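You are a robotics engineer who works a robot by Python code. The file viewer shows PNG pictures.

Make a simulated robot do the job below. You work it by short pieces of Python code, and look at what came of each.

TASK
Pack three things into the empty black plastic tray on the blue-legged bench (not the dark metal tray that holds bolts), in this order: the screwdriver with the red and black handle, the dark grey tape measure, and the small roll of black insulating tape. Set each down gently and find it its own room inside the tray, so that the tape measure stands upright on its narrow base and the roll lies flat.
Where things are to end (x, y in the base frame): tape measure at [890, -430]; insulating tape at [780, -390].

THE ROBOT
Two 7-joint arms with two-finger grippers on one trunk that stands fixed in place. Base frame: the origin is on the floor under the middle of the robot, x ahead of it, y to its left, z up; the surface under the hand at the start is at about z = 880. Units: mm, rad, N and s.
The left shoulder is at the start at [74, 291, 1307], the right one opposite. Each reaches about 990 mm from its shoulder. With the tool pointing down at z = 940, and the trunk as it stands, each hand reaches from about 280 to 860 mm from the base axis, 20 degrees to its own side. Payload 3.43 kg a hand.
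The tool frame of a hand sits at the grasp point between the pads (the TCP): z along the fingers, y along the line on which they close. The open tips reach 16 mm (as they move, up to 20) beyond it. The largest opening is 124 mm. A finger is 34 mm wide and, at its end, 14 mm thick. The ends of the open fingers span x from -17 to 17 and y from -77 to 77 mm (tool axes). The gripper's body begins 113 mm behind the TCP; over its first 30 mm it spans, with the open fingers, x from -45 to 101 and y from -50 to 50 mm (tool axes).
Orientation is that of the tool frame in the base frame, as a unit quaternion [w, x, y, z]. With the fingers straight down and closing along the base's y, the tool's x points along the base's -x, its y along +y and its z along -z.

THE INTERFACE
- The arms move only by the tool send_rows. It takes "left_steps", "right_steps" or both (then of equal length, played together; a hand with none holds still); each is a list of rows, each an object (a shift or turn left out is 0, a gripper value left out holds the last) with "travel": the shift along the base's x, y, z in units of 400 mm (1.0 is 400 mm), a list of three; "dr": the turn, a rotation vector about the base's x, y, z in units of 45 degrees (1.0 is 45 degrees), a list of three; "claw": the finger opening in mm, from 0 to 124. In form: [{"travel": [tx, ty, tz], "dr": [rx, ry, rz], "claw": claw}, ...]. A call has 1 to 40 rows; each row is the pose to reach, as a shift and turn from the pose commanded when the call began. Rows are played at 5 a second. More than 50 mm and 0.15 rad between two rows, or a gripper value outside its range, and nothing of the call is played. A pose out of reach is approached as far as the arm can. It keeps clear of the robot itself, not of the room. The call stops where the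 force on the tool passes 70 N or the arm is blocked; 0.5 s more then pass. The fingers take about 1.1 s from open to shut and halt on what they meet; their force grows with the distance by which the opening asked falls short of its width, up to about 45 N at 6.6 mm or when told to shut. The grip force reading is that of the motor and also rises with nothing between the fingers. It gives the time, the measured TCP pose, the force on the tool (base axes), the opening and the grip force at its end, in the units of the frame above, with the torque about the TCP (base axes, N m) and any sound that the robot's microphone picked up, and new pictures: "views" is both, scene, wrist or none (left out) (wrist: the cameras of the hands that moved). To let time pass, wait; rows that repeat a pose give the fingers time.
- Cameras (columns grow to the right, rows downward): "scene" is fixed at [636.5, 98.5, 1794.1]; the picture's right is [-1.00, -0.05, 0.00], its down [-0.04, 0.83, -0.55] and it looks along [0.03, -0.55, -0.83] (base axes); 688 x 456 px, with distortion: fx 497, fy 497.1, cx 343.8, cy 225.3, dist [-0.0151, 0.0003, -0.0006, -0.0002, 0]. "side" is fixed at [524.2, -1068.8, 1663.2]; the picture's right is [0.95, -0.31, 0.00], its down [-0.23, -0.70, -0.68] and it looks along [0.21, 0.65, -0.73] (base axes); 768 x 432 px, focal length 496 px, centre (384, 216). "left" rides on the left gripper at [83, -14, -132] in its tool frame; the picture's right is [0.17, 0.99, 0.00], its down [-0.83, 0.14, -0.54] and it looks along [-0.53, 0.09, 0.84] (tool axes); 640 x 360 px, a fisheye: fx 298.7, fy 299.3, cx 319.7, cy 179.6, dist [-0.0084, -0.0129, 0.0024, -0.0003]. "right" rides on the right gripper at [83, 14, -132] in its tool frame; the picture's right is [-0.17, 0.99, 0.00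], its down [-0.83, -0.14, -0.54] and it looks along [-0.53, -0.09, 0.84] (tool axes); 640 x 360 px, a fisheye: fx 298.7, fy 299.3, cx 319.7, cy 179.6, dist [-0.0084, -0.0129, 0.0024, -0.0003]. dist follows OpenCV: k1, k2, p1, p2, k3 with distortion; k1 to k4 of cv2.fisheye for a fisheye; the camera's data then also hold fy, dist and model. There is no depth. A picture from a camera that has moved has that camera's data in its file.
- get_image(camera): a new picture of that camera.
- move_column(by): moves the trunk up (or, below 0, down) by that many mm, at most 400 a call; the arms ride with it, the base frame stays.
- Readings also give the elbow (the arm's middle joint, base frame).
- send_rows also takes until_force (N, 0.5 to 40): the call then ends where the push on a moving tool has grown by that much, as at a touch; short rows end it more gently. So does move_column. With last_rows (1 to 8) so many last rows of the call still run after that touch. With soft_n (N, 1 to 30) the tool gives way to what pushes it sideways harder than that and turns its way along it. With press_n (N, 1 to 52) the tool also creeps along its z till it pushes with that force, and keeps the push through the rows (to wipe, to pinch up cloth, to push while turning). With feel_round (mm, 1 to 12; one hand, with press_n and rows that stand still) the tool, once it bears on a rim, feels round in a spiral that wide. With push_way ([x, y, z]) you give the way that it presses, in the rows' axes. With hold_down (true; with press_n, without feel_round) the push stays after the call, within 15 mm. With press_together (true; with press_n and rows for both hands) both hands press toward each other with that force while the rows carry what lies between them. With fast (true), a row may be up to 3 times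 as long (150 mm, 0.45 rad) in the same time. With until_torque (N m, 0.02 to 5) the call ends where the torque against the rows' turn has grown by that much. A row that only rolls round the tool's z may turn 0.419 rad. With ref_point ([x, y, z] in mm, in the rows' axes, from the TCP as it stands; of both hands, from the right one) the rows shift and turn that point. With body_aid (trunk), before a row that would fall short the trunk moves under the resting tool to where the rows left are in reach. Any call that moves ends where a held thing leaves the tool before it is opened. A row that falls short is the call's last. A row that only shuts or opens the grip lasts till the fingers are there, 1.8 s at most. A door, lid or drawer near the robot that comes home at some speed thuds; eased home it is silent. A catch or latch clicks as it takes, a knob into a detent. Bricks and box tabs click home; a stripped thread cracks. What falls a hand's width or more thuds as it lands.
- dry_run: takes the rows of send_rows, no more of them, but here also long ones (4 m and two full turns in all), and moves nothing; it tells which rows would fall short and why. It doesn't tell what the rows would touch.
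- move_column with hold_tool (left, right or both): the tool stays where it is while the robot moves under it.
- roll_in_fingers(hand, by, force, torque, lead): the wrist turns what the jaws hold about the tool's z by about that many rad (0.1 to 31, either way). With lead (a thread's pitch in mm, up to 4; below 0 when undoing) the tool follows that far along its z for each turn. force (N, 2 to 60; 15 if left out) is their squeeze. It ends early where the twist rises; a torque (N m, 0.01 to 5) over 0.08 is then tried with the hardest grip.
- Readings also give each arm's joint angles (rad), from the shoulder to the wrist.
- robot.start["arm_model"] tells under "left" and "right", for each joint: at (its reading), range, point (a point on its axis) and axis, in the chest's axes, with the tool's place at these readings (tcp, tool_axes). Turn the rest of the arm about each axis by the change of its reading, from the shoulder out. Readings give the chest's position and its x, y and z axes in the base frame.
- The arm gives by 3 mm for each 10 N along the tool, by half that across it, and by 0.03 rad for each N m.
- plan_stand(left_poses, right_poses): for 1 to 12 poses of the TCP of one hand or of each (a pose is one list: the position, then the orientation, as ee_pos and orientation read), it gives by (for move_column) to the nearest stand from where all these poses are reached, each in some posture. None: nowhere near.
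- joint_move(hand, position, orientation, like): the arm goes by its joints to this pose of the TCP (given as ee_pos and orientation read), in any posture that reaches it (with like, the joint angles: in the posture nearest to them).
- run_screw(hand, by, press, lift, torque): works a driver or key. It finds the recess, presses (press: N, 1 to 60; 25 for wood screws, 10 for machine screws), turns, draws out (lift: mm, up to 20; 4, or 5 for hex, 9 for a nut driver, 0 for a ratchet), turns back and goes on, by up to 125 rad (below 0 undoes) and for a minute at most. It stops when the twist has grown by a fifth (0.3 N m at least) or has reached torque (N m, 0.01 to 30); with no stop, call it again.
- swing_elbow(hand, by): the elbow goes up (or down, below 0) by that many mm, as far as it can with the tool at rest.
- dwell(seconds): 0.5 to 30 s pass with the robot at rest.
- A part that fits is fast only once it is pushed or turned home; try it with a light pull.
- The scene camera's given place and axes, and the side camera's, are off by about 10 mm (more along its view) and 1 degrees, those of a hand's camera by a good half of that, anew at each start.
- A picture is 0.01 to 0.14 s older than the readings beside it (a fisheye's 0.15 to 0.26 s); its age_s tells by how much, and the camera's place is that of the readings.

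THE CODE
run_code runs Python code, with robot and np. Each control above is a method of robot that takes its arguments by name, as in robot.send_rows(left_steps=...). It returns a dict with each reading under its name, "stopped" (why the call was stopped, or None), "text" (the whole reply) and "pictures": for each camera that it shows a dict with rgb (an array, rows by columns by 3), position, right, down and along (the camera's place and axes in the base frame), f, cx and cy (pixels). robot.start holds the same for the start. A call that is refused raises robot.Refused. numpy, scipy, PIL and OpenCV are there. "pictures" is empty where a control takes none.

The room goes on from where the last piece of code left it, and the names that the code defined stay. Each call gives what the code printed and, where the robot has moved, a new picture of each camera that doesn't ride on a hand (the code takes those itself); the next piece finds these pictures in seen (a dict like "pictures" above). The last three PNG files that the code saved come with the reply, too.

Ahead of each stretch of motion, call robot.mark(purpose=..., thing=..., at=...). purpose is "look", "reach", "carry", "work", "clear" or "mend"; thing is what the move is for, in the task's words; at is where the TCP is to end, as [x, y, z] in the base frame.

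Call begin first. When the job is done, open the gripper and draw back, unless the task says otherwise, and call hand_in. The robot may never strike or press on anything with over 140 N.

Request:
begin()

```text
The code runs in /workdir/runs/start0.
time: 0.0
left_ee_pos: [511.1, -40.0, 1240.7]
left_orientation: [0.001, 0.0, 1.0, 0.0]
left_contact_force: [0.9, 0.1, -0.9]
left_torque: [-0.04, -0.01, 0.0]
left_opening: 123.9
left_gripper_force: 0.1
left_joint angles: [2.733, -0.12, -1.796, 1.321, -1.459, 0.747, 2.974]
left_elbow: [369.3, 213.5, 1546.2]
right_ee_pos: [444.0, -553.9, 1139.9]
right_orientation: [0.0, 0.0, 1.0, 0.0]
right_contact_force: [-0.6, 0.2, 0.5]
right_torque: [0.02, 0.02, -0.01]
right_opening: 123.9
right_gripper_force: 0.1
right_joint angles: [0.178, 2.166, 0.234, 1.904, -1.271, 0.501, 2.138]
right_elbow: [167.1, -606.2, 1512.3]
trunk travel left (down, up): [-462.0, 128.0]
chest position: [56.3, -0.3, 1315.4]
chest axes: [[0.8948, -0.0002, -0.4465], [0.0002, 1.0, 0.0], [0.4465, -0.0001, 0.8948]]
at 0 s; pictures: scene, side
```

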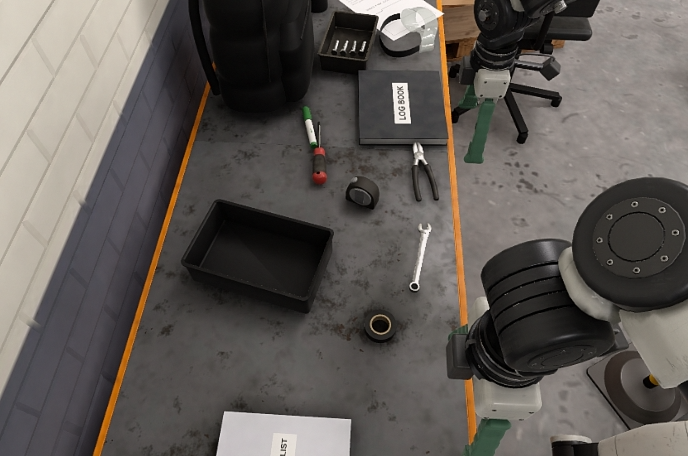

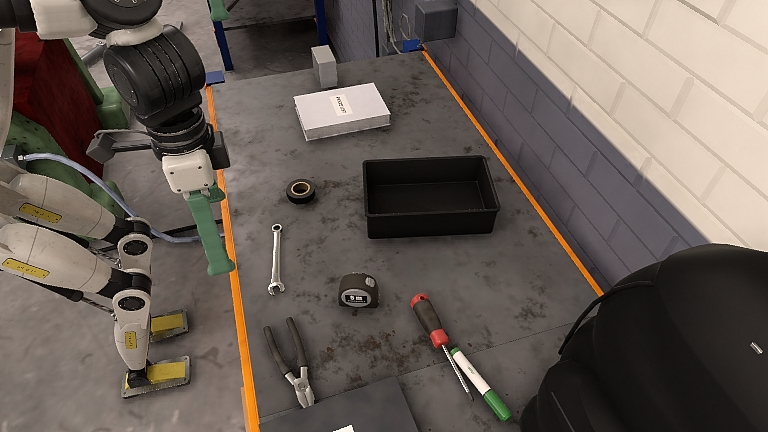

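```python
import cv2, json
from PIL import Image
print(robot.start.keys())
P=robot.start['pictures']
for k,v in P.items():
    print(k,{a:b for a,b in v.items() if a!='rgb'})
print(robot.start['arm_model'])
def save(pic,name,box=None,s=3):
    im=pic['rgb'] if isinstance(pic,dict) else pic
    if box: im=im[box[1]:box[3],box[0]:box[2]]
    Image.fromarray(cv2.resize(im,None,fx=s,fy=s,interpolation=cv2.INTER_CUBIC)).save(name)
save(P['scene'],'a.png',(160,90,460,360),4)
save(P['side'],'b.png',(250,140,550,430),4)
r=robot.get_image(camera='right'); print(r.keys())
```

```text
dict_keys(['stopped', 'text', 'time', 'left_ee_pos', 'left_orientation', 'left_contact_force', 'left_torque', 'left_opening', 'left_gripper_force', 'left_joint angles', 'left_elbow', 'right_ee_pos', 'right_orientation', 'right_contact_force', 'right_torque', 'right_opening', 'right_gripper_force', 'right_joint angles', 'right_elbow', 'trunk travel left (down, up)', 'chest position', 'chest axes', 'pictures', 'arm_model'])
scene {'position': array([ 636.5,   98.5, 1794.1]), 'right': array([-0.9987, -0.0502,  0.    ]), 'down': array([-0.0419,  0.8331, -0.5515]), 'along': array([ 0.0277, -0.5508, -0.8342]), 'f': 497.0, 'cx': 343.8, 'cy': 225.3, 'fy': 497.1, 'dist': array([-0.0151,  0.0003, -0.0006, -0.0002,  0.    ]), 'model': 'radial', 'age_s': 0.091}
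right {'position': array([ 363.4, -539.2, 1271.7]), 'right': array([ 1.677e-01,  9.858e-01, -7.000e-04]), 'down': array([ 0.8301, -0.1408,  0.5395]), 'along': array([ 0.5318, -0.0912, -0.8419]), 'f': 298.7, 'cx': 319.7, 'cy': 179.6, 'fy': 299.3, 'dist': array([-0.0084, -0.0129,  0.0024, -0.0003]), 'model': 'fisheye', 'age_s': 0.191}
left {'position': array([ 429.2,  -53.6, 1372.3]), 'right': array([-0.1636,  0.9865, -0.0015]), 'down': array([0.8313, 0.1387, 0.5383]), 'along': array([ 0.5313,  0.0869, -0.8427]), 'f': 298.7, 'cx': 319.7, 'cy': 179.6, 'fy': 299.3, 'dist': array([-0.0084, -0.0129,  0.0024, -0.0003]), 'model': 'fisheye', 'age_s': 0.208}
side {'position': array([  524.2, -1068.8,  1663.2]), 'right': array([ 0.9513, -0.3082,  0.    ]), 'down': array([-0.2254, -0.6957, -0.6821]), 'along': array([ 0.2102,  0.6489, -0.7313]), 'f': 496.0, 'cx': 384.0, 'cy': 216.0, 'age_s': 0.093}
{'left': {'at': [2.73336, -0.12078, -1.79594, 1.32121, -1.45997, 0.7477, 2.97369], 'range': [[-1.15192, 2.96706], [-0.40143, 2.56563], [-2.56563, 2.56563], [0.03491, 2.51327], [-1.46608, 1.46608], [-2.00713, 2.00713], [-3.00197, 3.00197]], 'point': [[20.0, 216.1, 0.0], [20.0, 291.0, 0.0], [65.5, 277.1, 105.2], [176.7, 213.5, 344.3], [256.7, -48.5, 383.8], [331.1, -39.4, 355.2], [355.7, -39.4, 306.0]], 'axis': [[0.0, -1.0, 0.0], [-0.9178, 0.0, 0.397], [-0.3941, 0.1205, -0.9111], [0.9053, 0.2216, -0.3623], [-0.3428, -0.1222, -0.9314], [-0.149, 0.986, -0.0746], [-0.447, 0.0001, 0.8945]], 'slides': [False, False, False, False, False, False, False], 'tcp': [440.6, -39.5, 136.0], 'tool_axes': [[-0.8945, 0.0005, -0.447], [0.0005, 1.0, 0.0001], [0.447, -0.0001, -0.8945]]}, 'right': {'at': [0.17872, 2.16595, 0.23457, 1.90363, -1.27095, 0.50039, 2.1382], 'range': [[-1.15192, 2.96706], [-0.40143, 2.56563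], [-2.56563, 2.56563], [0.03491, 2.51327], [-1.46608, 1.46608], [-2.00713, 2.00713], [-3.00197, 3.00197]], 'point': [[20.0, -216.0, 0.0], [20.0, -291.0, 0.0], [8.5, -386.6, 63.7], [11.3, -605.4, 223.9], [266.7, -520.9, 289.1], [316.7, -553.4, 235.3], [341.3, -553.4, 186.1]], 'axis': [[0.0, -1.0, 0.0], [-0.9841, 0.0, -0.1777], [-0.0996, -0.828, 0.5518], [-0.3718, 0.5453, 0.7512], [0.2073, -0.74, 0.6398], [0.7546, 0.5372, 0.3768], [0.4467, 0.0, -0.8947]], 'slides': [False, False, False, False, False, False, False], 'tcp': [426.1, -553.4, 16.1], 'tool_axes': [[-0.8947, 0.0003, -0.4467], [0.0002, 1.0, 0.0001], [0.4467, 0.0, -0.8947]]}}
dict_keys(['stopped', 'text', 'taken', 'pictures'])
at 0 s; pictures: a.png, b.png
```

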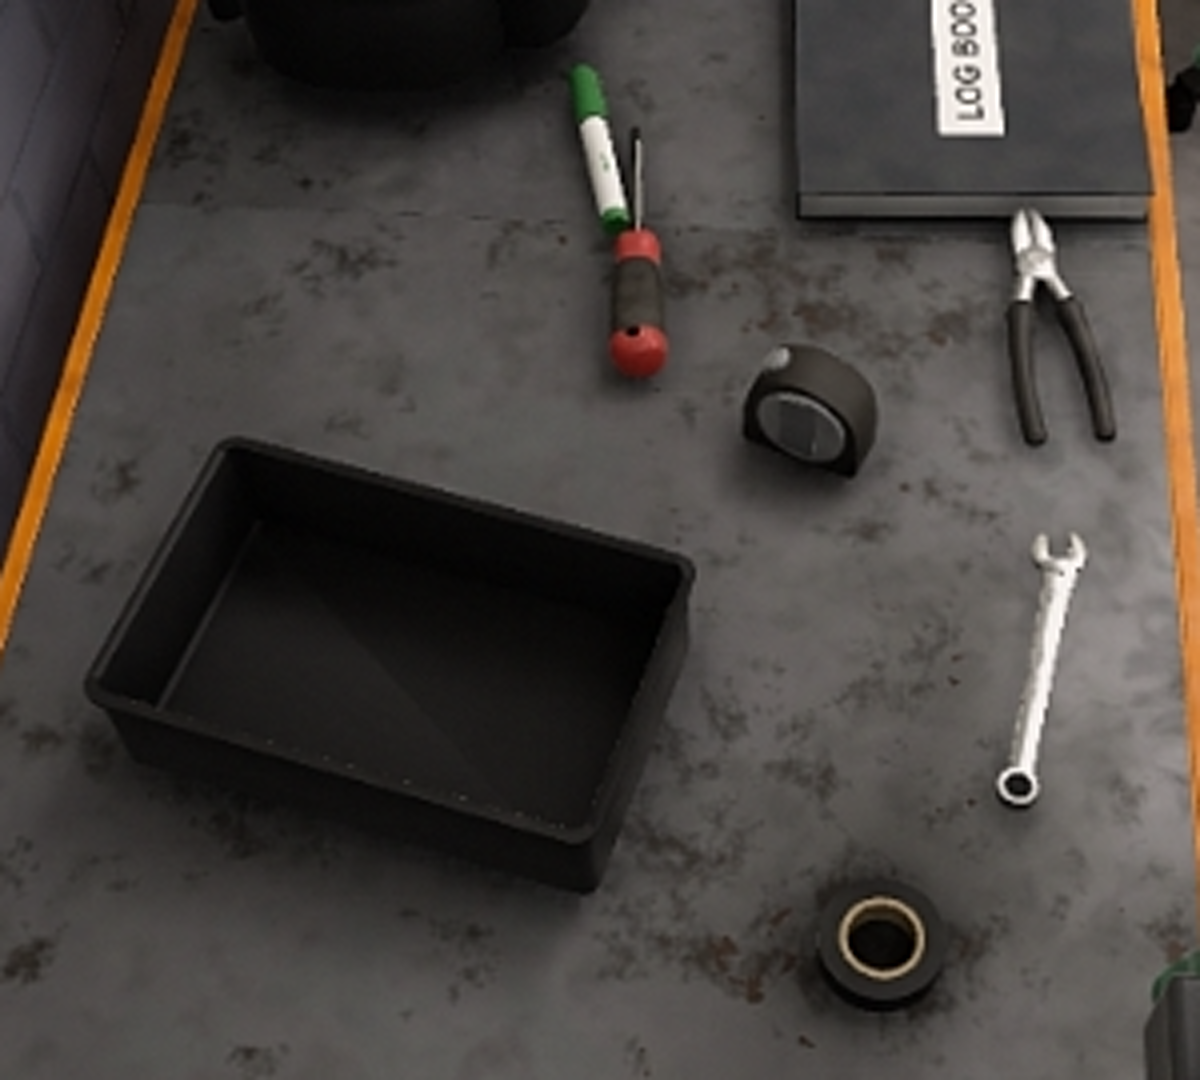

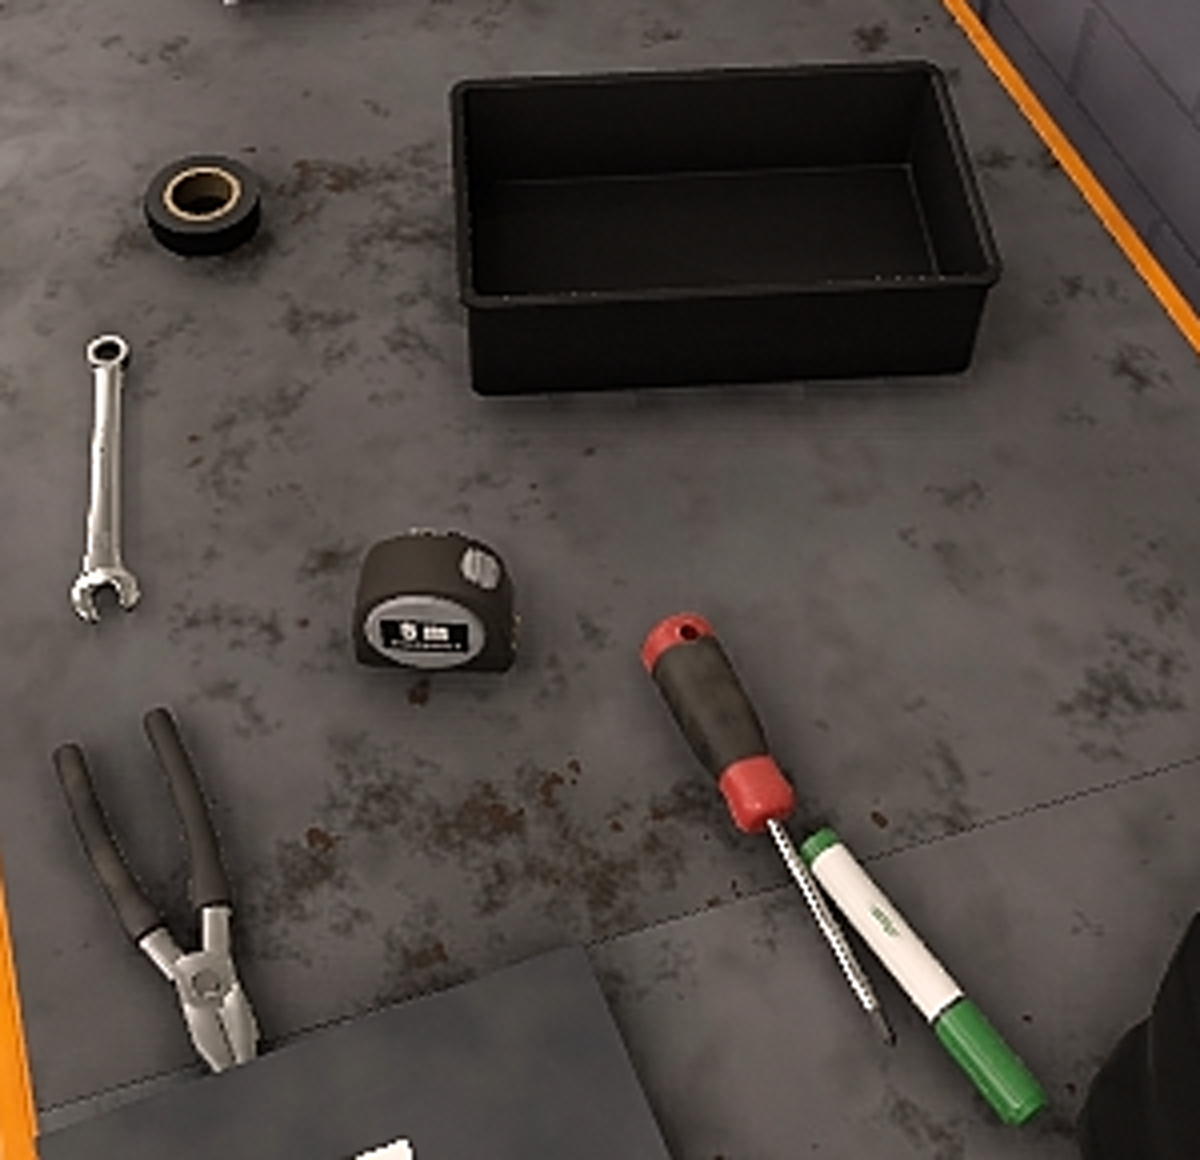

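```python
save(P['right'],'a.png',None,2)
save(P['left'],'b.png',None,2)
def ray(pic,u,v):
    K=np.array([[pic['f'],0,pic['cx']],[0,pic.get('fy',pic['f']),pic['cy']],[0,0,1.]])
    pt=np.array([[[u,v]]],float)
    if pic.get('model')=='fisheye': n=cv2.fisheye.undistortPoints(pt,K,np.array(pic['dist'],float).reshape(4,1))[0,0]
    elif 'dist' in pic: n=cv2.undistortPoints(pt,K,np.array(pic['dist'],float))[0,0]
    else: n=np.array([(u-pic['cx'])/pic['f'],(v-pic['cy'])/pic['f']])
    d=pic['right']*n[0]+pic['down']*n[1]+pic['along']
    return np.array(pic['position'],float),d/np.linalg.norm(d)
def onz(pic,u,v,z):
    o,d=ray(pic,u,v); return o+d*(z-o[2])/d[2]
def proj(pic,X):
    X=np.atleast_2d(np.array(X,float))-pic['position']
    c=np.stack([X@pic['right'],X@pic['down'],X@pic['along']],1)
    K=np.array([[pic['f'],0,pic['cx']],[0,pic.get('fy',pic['f']),pic['cy']],[0,0,1.]])
    if pic.get('model')=='fisheye': p=cv2.fisheye.projectPoints(c[:,None,:],np.zeros(3),np.zeros(3),K,np.array(pic['dist'],float))[0]
    else: p=cv2.projectPoints(c,np.zeros(3),np.zeros(3),K,np.array(pic.get('dist',np.zeros(5)),float))[0]
    return p[:,0,:]
def tri(obs):
    A=np.zeros((3,3));b=np.zeros(3);R=[]
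    for pic,u,v in obs:
        o,d=ray(pic,u,v);M=np.eye(3)-np.outer(d,d);A+=M;b+=M@o;R.append((o,M))
    X=np.linalg.solve(A,b)
    return X,[round(float(np.linalg.norm(M@(X-o))),1) for o,M in R]
np.set_printoptions(precision=1,suppress=True)
sc=lambda x,y:(P['scene'],160+(x+.5)/4-.5,90+(y+.5)/4-.5)
sd=lambda x,y:(P['side'],250+(x+.5)/4-.5,140+(y+.5)/4-.5)
pts={'roll top':((881,937),(202,192)),'wr ring':((1017,786),(107,351)),
'tray nr-':((693,562),(464,303)),'tray far-':((225,437),(1000,280)),'tray far+':((85,695),(937,62)),'tray nr+':((590,842),(452,85)),
'sd tip':((636,128),(893,1043)),'sd neck':((638,232),(770,820)),'hole':((633,331),(688,631)),'pl1':((1036,438),(157,714)),'pl2':((1107,434),(66,750)),'button':((776,358),(481,565)),'mk end':((582,70),(1025,1112))}
for k,(a,b) in pts.items(): print(k,*tri([sc(*a),sd(*b)]))
```

```text
roll top [ 589.2 -265.2  912.5] [2.4, 2.4]
wr ring [ 521.  -353.5  900.1] [1.8, 1.8]
tray nr- [ 688.4 -436.9  965.1] [3.3, 3.3]
tray far- [ 938.1 -503.6  965. ] [5.5, 5.5]
tray far+ [ 977.1 -348.3  966.9] [7.5, 7.5]
tray nr+ [ 726.5 -282.8  966.3] [4.1, 4.1]
sd tip [ 750.6 -807.   894.3] [5.2, 5.2]
sd neck [ 739.8 -708.3  906. ] [3.8, 3.8]
hole [ 735.5 -619.2  921.8] [4.3, 4.3]
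pl1 [ 505.1 -572.3  897.4] [2.8, 2.8]
pl2 [ 464.5 -577.5  896.7] [2.2, 2.2]
button [ 653.2 -578.2  953. ] [4.0, 4.0]
mk end [ 786.6 -849.3  901.2] [3.6, 3.6]
at 0 s; pictures: a.png, b.png
```

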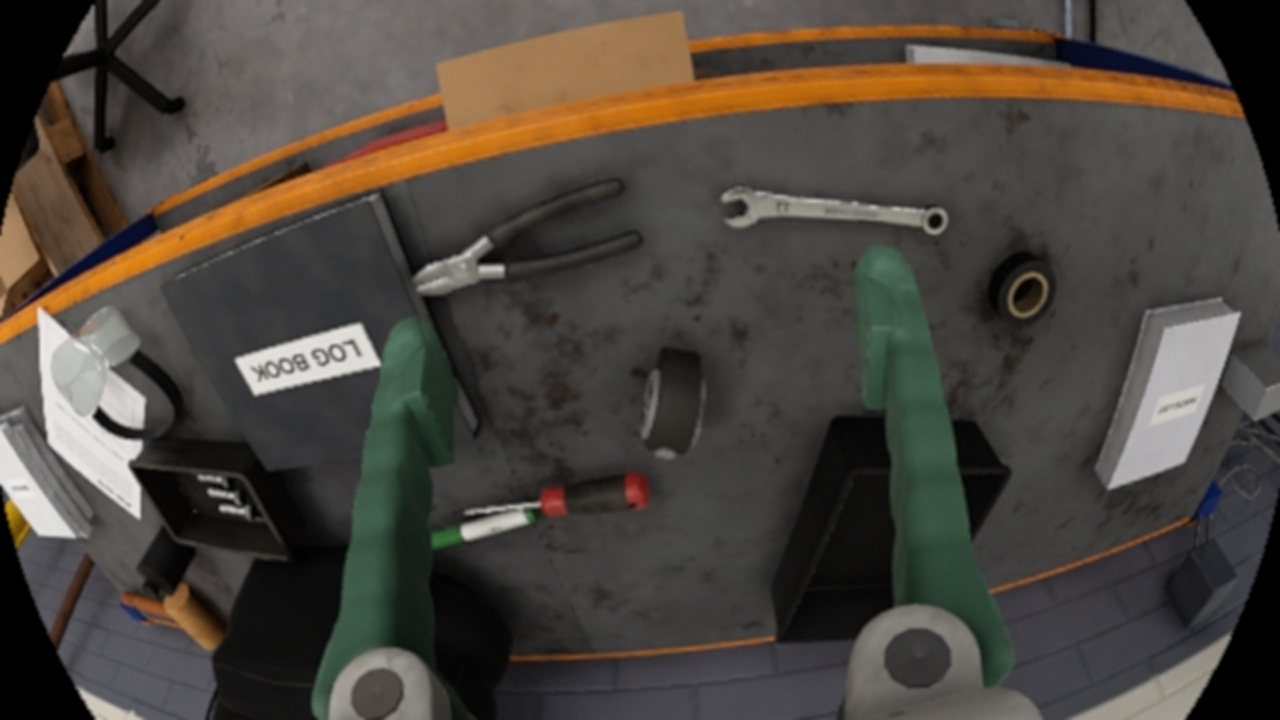

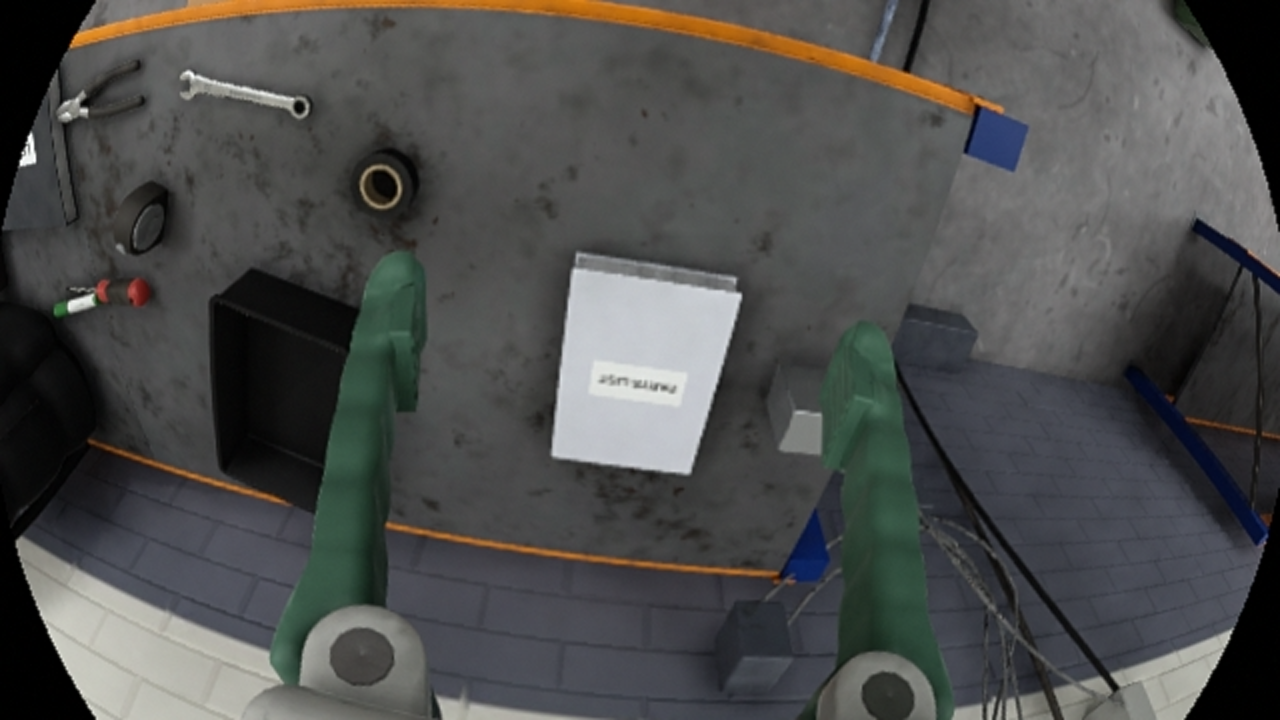

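```python
def gam(im,g=0.6): return (255*(im/255.)**g).astype(np.uint8)
save(gam(P['right']['rgb']),'a.png',(200,70,540,330),4)
save(gam(P['left']['rgb']),'b.png',(0,20,300,270),4)
```

```text
at 0 s; pictures: a.png, b.png
```

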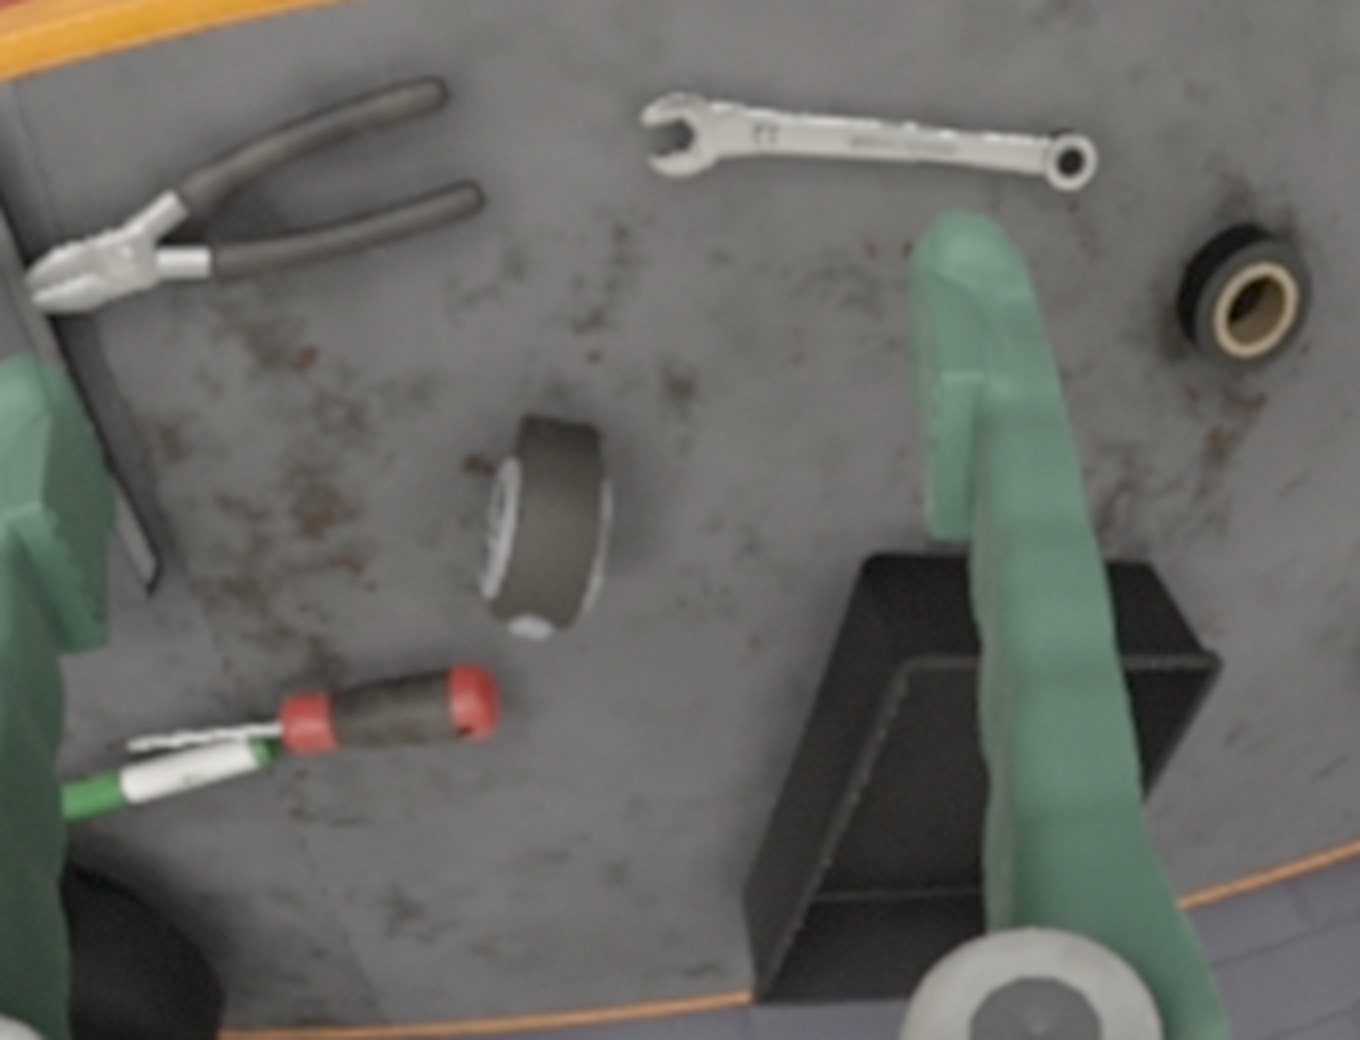

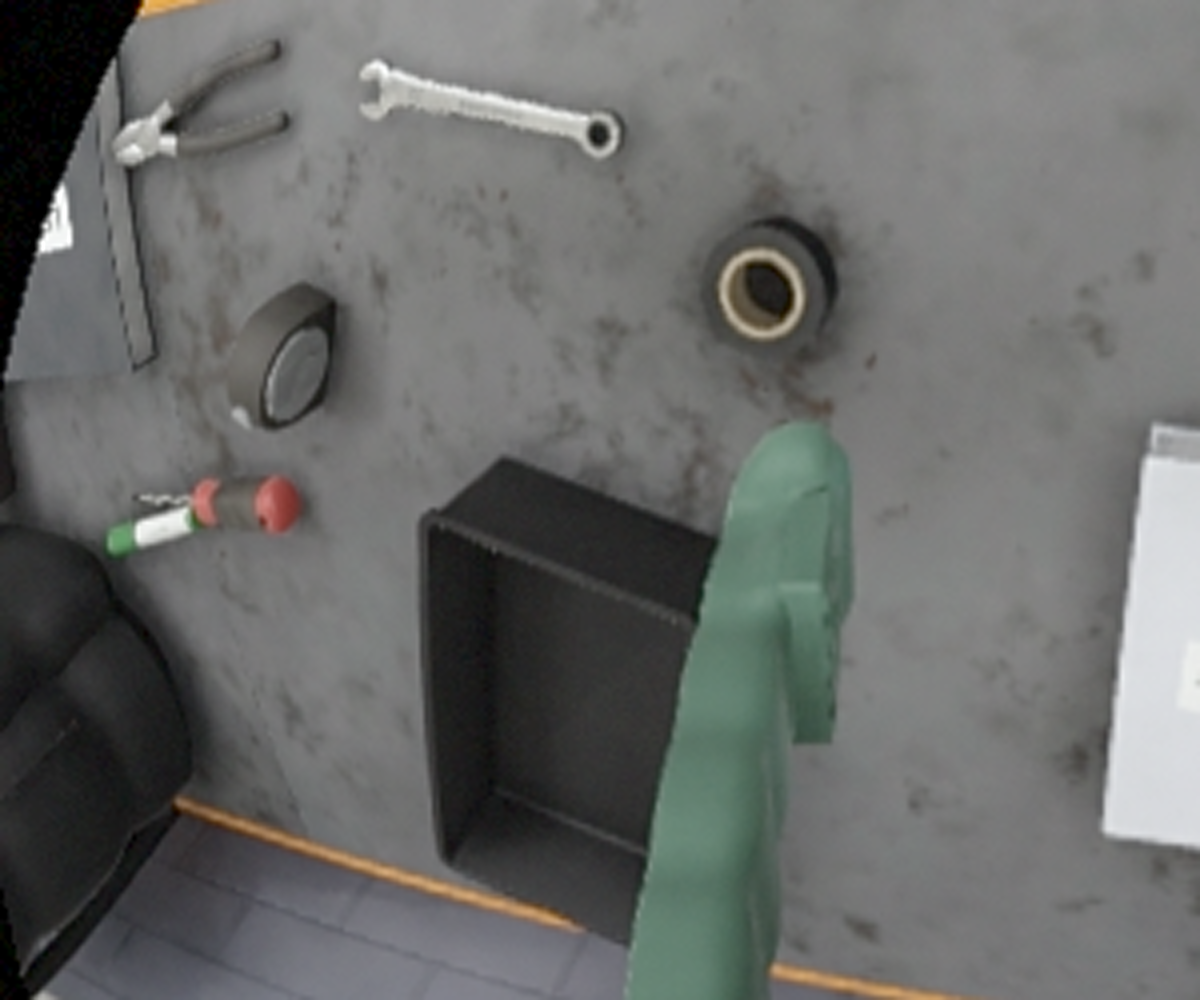

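```python
from scipy.optimize import least_squares
from scipy.spatial.transform import Rotation as Rot
def px(x0,y0,s): return lambda x,y:(x0+(x+.5)/s-.5,y0+(y+.5)/s-.5)
fs,fd,fr,fl=px(160,90,4),px(250,140,4),px(200,70,4),px(0,20,4)
f2=px(0,0,2)
OBS={
'roll top':{'scene':fs(881,937),'side':fd(202,192),'right':fr(1256,309),'left':fl(761,293)},
'wr ring':{'scene':fs(1017,786),'side':fd(107,351),'right':fr(1070,160),'left':fl(600,134)},
'wr jaw':{'scene':fs(1059,560),'side':fd(103,585),'right':fr(690,137),'left':fl(379,92)},
'tray nr-':{'scene':fs(689,564),'side':fd(468,300),'right':fr(908,661),'left':fl(431,517)},
'tray far-':{'scene':fs(227,441),'side':fd(995,276),'right':fr(760,997),'left':fl(446,862)},
'tray far+':{'scene':fs(90,692),'side':fd(933,66)},
'tray nr+':{'scene':fs(587,837),'side':fd(457,88),'right':fr(1215,659)},
'sd tip':{'scene':fs(636,128),'side':fd(893,1043)},
'sd neck':{'scene':fs(638,235),'side':fd(770,820),'right':fr(283,729)},
'hole':{'scene':fs(633,331),'side':fd(688,631),'right':fr(464,733),'left':fl(262,522)},
'pl1':{'scene':fs(1036,436),'side':fd(157,717),'right':fr(473,197),'left':fl(282,121)},
'pl2':{'scene':fs(1106,432),'side':fd(66,752),'right':fr(437,92),'left':fl(273,50)},
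'button':{'scene':fs(776,358),'side':fd(481,565),'right':fr(531,627),'left':fl(241,416)},
'mk ring':{'scene':fs(592,119),'side':fd(948,1010),'right':fr(122,788),'left':fl(134,535)},
'rust1':{'scene':fs(938,326),'side':fd(318,840),'right':fr(303,357)},
'rust2':{'scene':fs(905,487),'right':fr(594,356),'left':fl(338,246)},
'rust3':{'scene':fs(806,1041),'side':fd(249,149),'left':fl(872,360)},
'rust4':{'side':fd(420,692),'right':fr(477,464)},
'rust5':{'side':fd(589,451),'right':fr(753,642)},
'rust6':{'scene':fs(954,680),'side':fd(194,438),'right':fr(909,248),'left':fl(503,195)},
'book b':{'scene':fs(799,218),'right':fr(159,580),'left':fl(155,357)},
}
def adj(pic,p):
    q=dict(pic);R=Rot.from_rotvec(p[3:]).as_matrix()
    q['position']=pic['position']+p[:3]
    for k in('right','down','along'):q[k]=R@pic[k]
    return q
cams=['scene','side','right','left'];names=list(OBS)
X0=np.array([tri([(P[c],*uv) for c,uv in OBS[n].items()])[0] for n in names])
def res(x,zs=4):
    r=[];X=x[25:].reshape(-1,3)
    for i,c in enumerate(cams):
        p=x[6*i:6*i+6];q=adj(P[c],p)
        k=1 if i<2 else .55
        r+=list(p[:3]/(7*k))+list(p[3:]/(0.011*k))
        idx=[j for j,n in enumerate(names) if c in OBS[n]]
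        r+=list(((proj(q,X[idx])-np.array([OBS[names[j]][c] for j in idx]))/0.6).ravel())
    for j,n in enumerate(names):
        if n.startswith('rust'): r.append((X[j,2]-x[24])/0.3)
    r.append((x[24]-880)/zs)
    return np.array(r)
s=least_squares(res,np.r_[np.zeros(24),880,X0.ravel()],loss='soft_l1',x_scale='jac')
print(s.cost,len(s.fun),s.x[24])
for i,c in enumerate(cams): print(c,s.x[6*i:6*i+3],np.degrees(s.x[6*i+3:6*i+6]))
C={c:adj(P[c],s.x[6*i:6*i+6]) for i,c in enumerate(cams)}
XX=dict(zip(names,s.x[25:].reshape(-1,3)))
for n in names: print(n,XX[n],[np.round(np.linalg.norm(proj(C[c],XX[n])[0]-uv),1).item() for c,uv in OBS[n].items()])
# overlay fingers
def draw(pic,pts,s=3,box=None,g=0.7,lines=()):
    im=gam(pic['rgb'],g)
    x0,y0=(box[0],box[1]) if box else (0,0)
    if box: im=im[box[1]:box[3],box[0]:box[2]]
    im=cv2.resize(im,None,fx=s,fy=s,interpolation=cv2.INTER_CUBIC)
    f=lambda X:np.round((proj(pic,X)-[x0,y0]+.5)*s-.5).astype(int)
    if len(pts):
        for u in f(pts): cv2.circle(im,tuple(map(int,u)),3,(255,0,255),-1)
    for L in lines: cv2.polylines(im,[f(L).astype(np.int32)],False,(0,255,255),1,cv2.LINE_AA)
    return Image.fromarray(im)
T=np.array(robot.start['right_ee_pos'])
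fp=[T+[x,y,z] for y in(-77,-62,62,77) for x,z in((0,-16),(17,0),(-17,0))]
draw(C['right'],fp,2).save('a.png');draw(C['side'],fp,5,(150,150,290,300)).save('b.png');draw(C['scene'],fp,5,(420,50,560,200)).save('c.png')
```

```text
24.70020851167905 171 878.7256320256623
scene [4.9 5.9 1.5] [0.4 0.1 0.4]
side [  5.7   8.4 -18. ] [0.  0.2 0.3]
right [-2.4 -1.7  1. ] [-0.  -0.2 -0.2]
left [-0.5 -1.5  1.8] [-0.1 -0.1 -0.1]
roll top [ 591.3 -259.7  897.3] [0.2, 0.1, 0.2, 0.1]
wr ring [ 523.3 -349.2  886.4] [0.2, 0.1, 0.2, 0.2]
wr jaw [ 498.3 -491.7  884.1] [1.5, 0.4, 0.5, 0.2]
tray nr- [ 694.7 -430.1  950.8] [0.6, 0.3, 0.1, 1.1]
tray far- [ 942.  -491.9  949.5] [1.1, 0.2, 1.0, 0.1]
tray far+ [ 979.7 -341.6  951.1] [0.4, 0.4]
tray nr+ [ 731.9 -279.8  950.7] [0.3, 0.1, 0.3]
sd tip [ 756.  -800.1  882.8] [0.3, 0.2]
sd neck [ 744.6 -701.1  892.2] [0.4, 0.2, 0.1]
hole [ 740.1 -613.9  910.1] [0.3, 0.3, 0.5, 0.2]
pl1 [ 508.7 -569.5  885.3] [0.2, 0.2, 0.1, 0.1]
pl2 [ 468.7 -574.7  885.9] [0.0, 0.3, 0.2, 0.1]
button [ 656.8 -573.6  940.8] [0.1, 0.5, 0.2, 0.7]
mk ring [ 779.7 -797.8  891.3] [1.1, 0.2, 0.5, 0.5]
rust1 [ 563.1 -645.1  878.8] [2.4, 0.1, 0.3]
rust2 [ 581.7 -535.8  878.7] [0.2, 0.2, 0.1]
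rust3 [ 625.2 -212.7  878.7] [0.1, 0.1, 0.3]
rust4 [ 622.8 -588.2  878.7] [0.3, 0.3]
rust5 [ 739.5 -481.2  878.7] [0.2, 0.2]
rust6 [ 554.8 -412.7  878.7] [0.1, 0.2, 0.3, 0.2]
book b [ 649.8 -730.9  884.2] [0.9, 2.5, 0.5]
at 0 s; pictures: a.png, b.png, c.png
```

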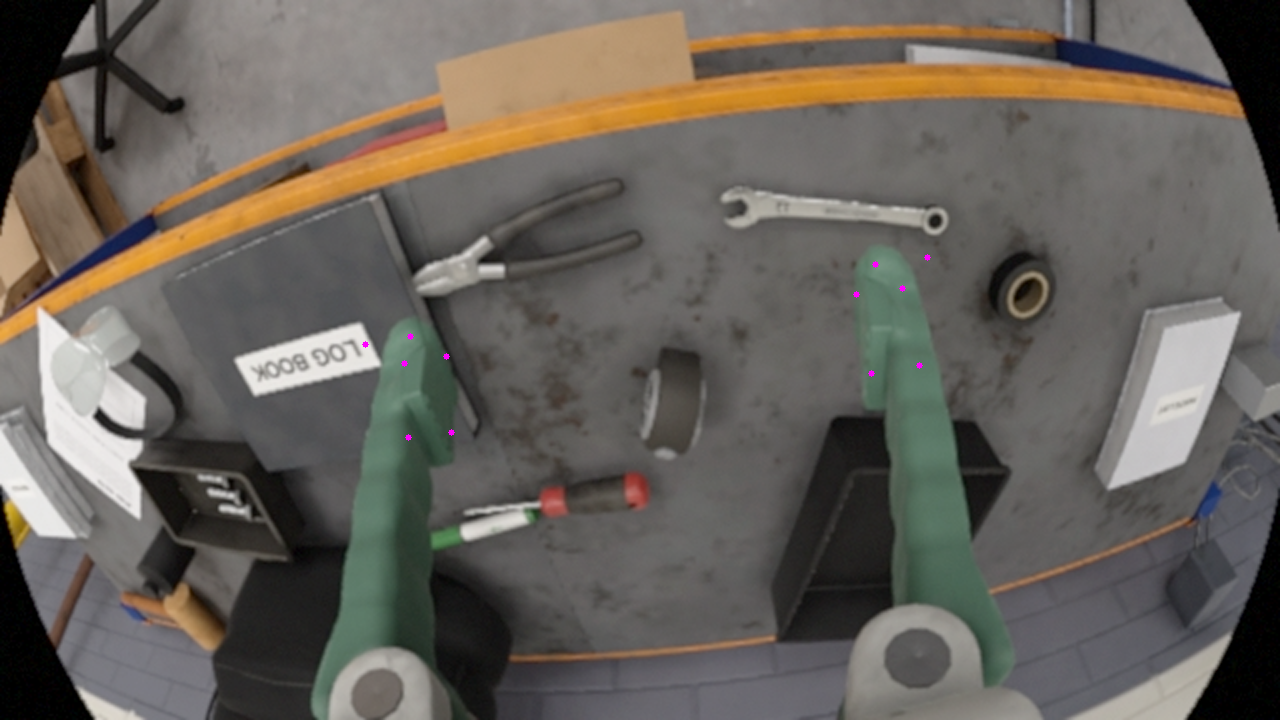

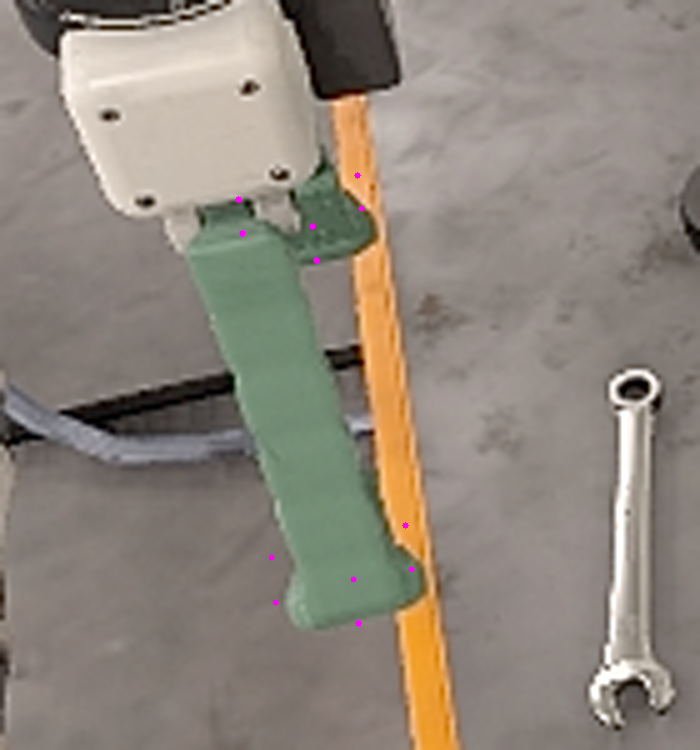

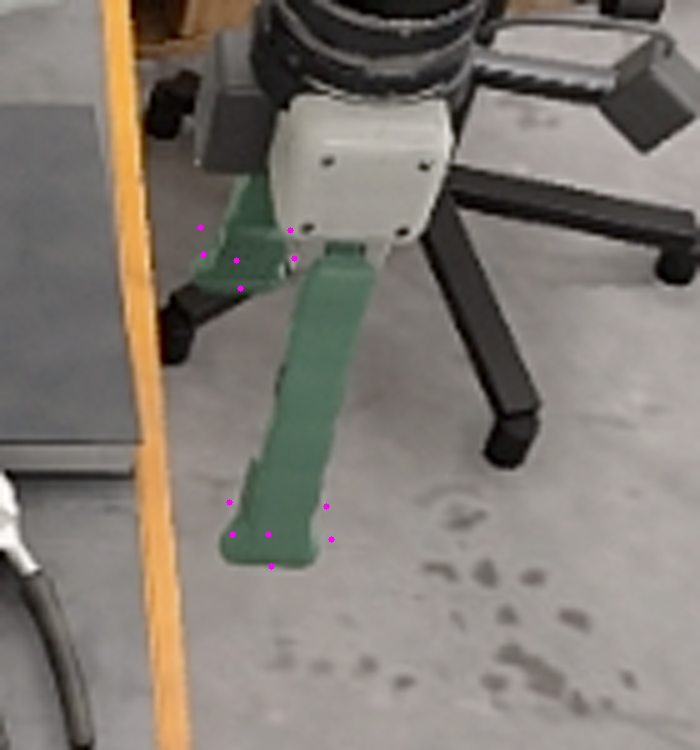

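```python
def rz(d): return Rot.from_euler('z',d,degrees=True)
R0=Rot.from_quat([0,1,0,0])
def quat(R): x,y,z,w=R.as_quat(); return [w,x,y,z]
def Rq(q): return Rot.from_quat([q[1],q[2],q[3],q[0]])
TC=np.array([837.1,-385.9,0]);TA=-14.0
def tray(u,v,z): return TC+rz(TA).apply([u,v,z])
def rect(a,b,z): return [tray(u,v,z) for u,v in((-a,-b),(0,-b),(a,-b),(a,0),(a,b),(0,b),(-a,b),(-a,0),(-a,-b))]
def circ(c,r,e1=(1,0,0),e2=(0,1,0)):
    t=np.linspace(0,2*np.pi,40);return np.array(c)+r*(np.outer(np.cos(t),e1)+np.outer(np.sin(t),e2))
Z=878.7
print('tm base side',onz(C['side'],*fd(362,668),Z+2),onz(C['side'],*fd(512,672),Z+2))
print('tm base scene',onz(C['scene'],*fs(744,438),Z+2),onz(C['scene'],*fs(853,478),Z+2))
print('tm base right',onz(C['right'],*fr(525,415),Z+2),onz(C['right'],*fr(598,428),Z+2))
print('disc+',tri([(C['scene'],*fs(801,427)),(C['left'],*fl(298,375))]))
print('disc-',tri([(C['side'],*fd(424,631)),(C['right'],*fr(497,528))]))
for n,p in [('floor far+',tri([(C['side'],*fd(908,165))]+[(C['scene'],*fs(138,748))])[0]),('floor far-',tri([(C['scene'],*fs(260,522)),(C['left'],*fl(497,790))])[0]),('bot nr-',onz(C['side'],*fd(476,394),Z)),('bot far-',onz(C['side'],*fd(970,371),Z)),('bot nr+',onz(C['scene'],*fs(594,892),Z))]:
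    print(n,p,rz(-TA).apply(p-TC))
print('bag',onz(C['scene'],265,113,Z+10),onz(C['scene'],305,97,Z+10))
tm=np.array([634,-565,Z+34]);ta=-21;e=rz(ta).apply([1,0,0]);nrm=rz(ta).apply([0,1,0])
L=[rect(131,81,950),rect(124,74,950),rect(121,71,Z+3),circ(XX['roll top'],29),circ(XX['roll top']-[0,0,19],29),circ(tm+nrm*16,34,e,(0,0,1)),circ(tm-nrm*16,34,e,(0,0,1))]
tg=[[890,-430,882],[780,-390,882]]
draw(C['scene'],tg,4,(160,90,460,360),lines=L).save('a.png');draw(C['side'],tg,4,(250,140,550,430),lines=L).save('b.png')
def pose(p,yaw): return list(map(float,p))+quat(rz(yaw)*R0)
poses=[pose([740,-650,900],95),pose(tray(50,30,903),-14),pose(tray(50,30,1010),-14),pose([634,-565,920],-21),pose([890,-430,923],-14),pose([890,-430,1020],-14),pose([590,-260,900],30),pose([780,-390,903],30)]
print(robot.plan_stand(right_poses=poses))
for p in poses: print(np.array(p[:3]),robot.plan_stand(right_poses=[p])['text'])
```

```text
tm base side [ 601.3 -569.6  880.7] [ 665.  -592.3  880.7]
tm base scene [ 673.7 -562.4  880.7] [ 611.1 -538.2  880.7]
tm base right [ 601.8 -565.6  880.7] [ 612.5 -538.5  880.7]
disc+ (array([ 641.8, -546.6,  914.8]), [0.3, 0.3])
disc- (array([ 628.5, -581.3,  914.4]), [0.1, 0.1])
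floor far+ [ 973.6 -345.8  884.3] [122.7  72.  884.3]
floor far- [ 937.5 -487.9  882.5] [122.1 -74.6 882.5]
bot nr- [ 696.5 -428.5  878.7] [-126.1  -75.3  878.7]
bot far- [ 941.6 -491.1  878.7] [126.9 -76.8 878.7]
bot nr+ [ 732.7 -282.7  878.7] [-126.2   74.9  878.7]
bag [ 894.  -816.5  888.7] [ 797.7 -880.9  888.7]
{'stopped': None, 'text': 'by: None', 'by': None, 'pictures': {}}
[ 740. -650.  900.] by: None
[ 892.9 -368.9  903. ] by: None
[ 892.9 -368.9 1010. ] by: None
[ 634. -565.  920.] by: -200.0
[ 890. -430.  923.] by: None
[ 890. -430. 1020.] by: None
[ 590. -260.  900.] by: 0.0
[ 780. -390.  903.] by: -200.0
at 0 s; pictures: scene, side, a.png, b.png
```

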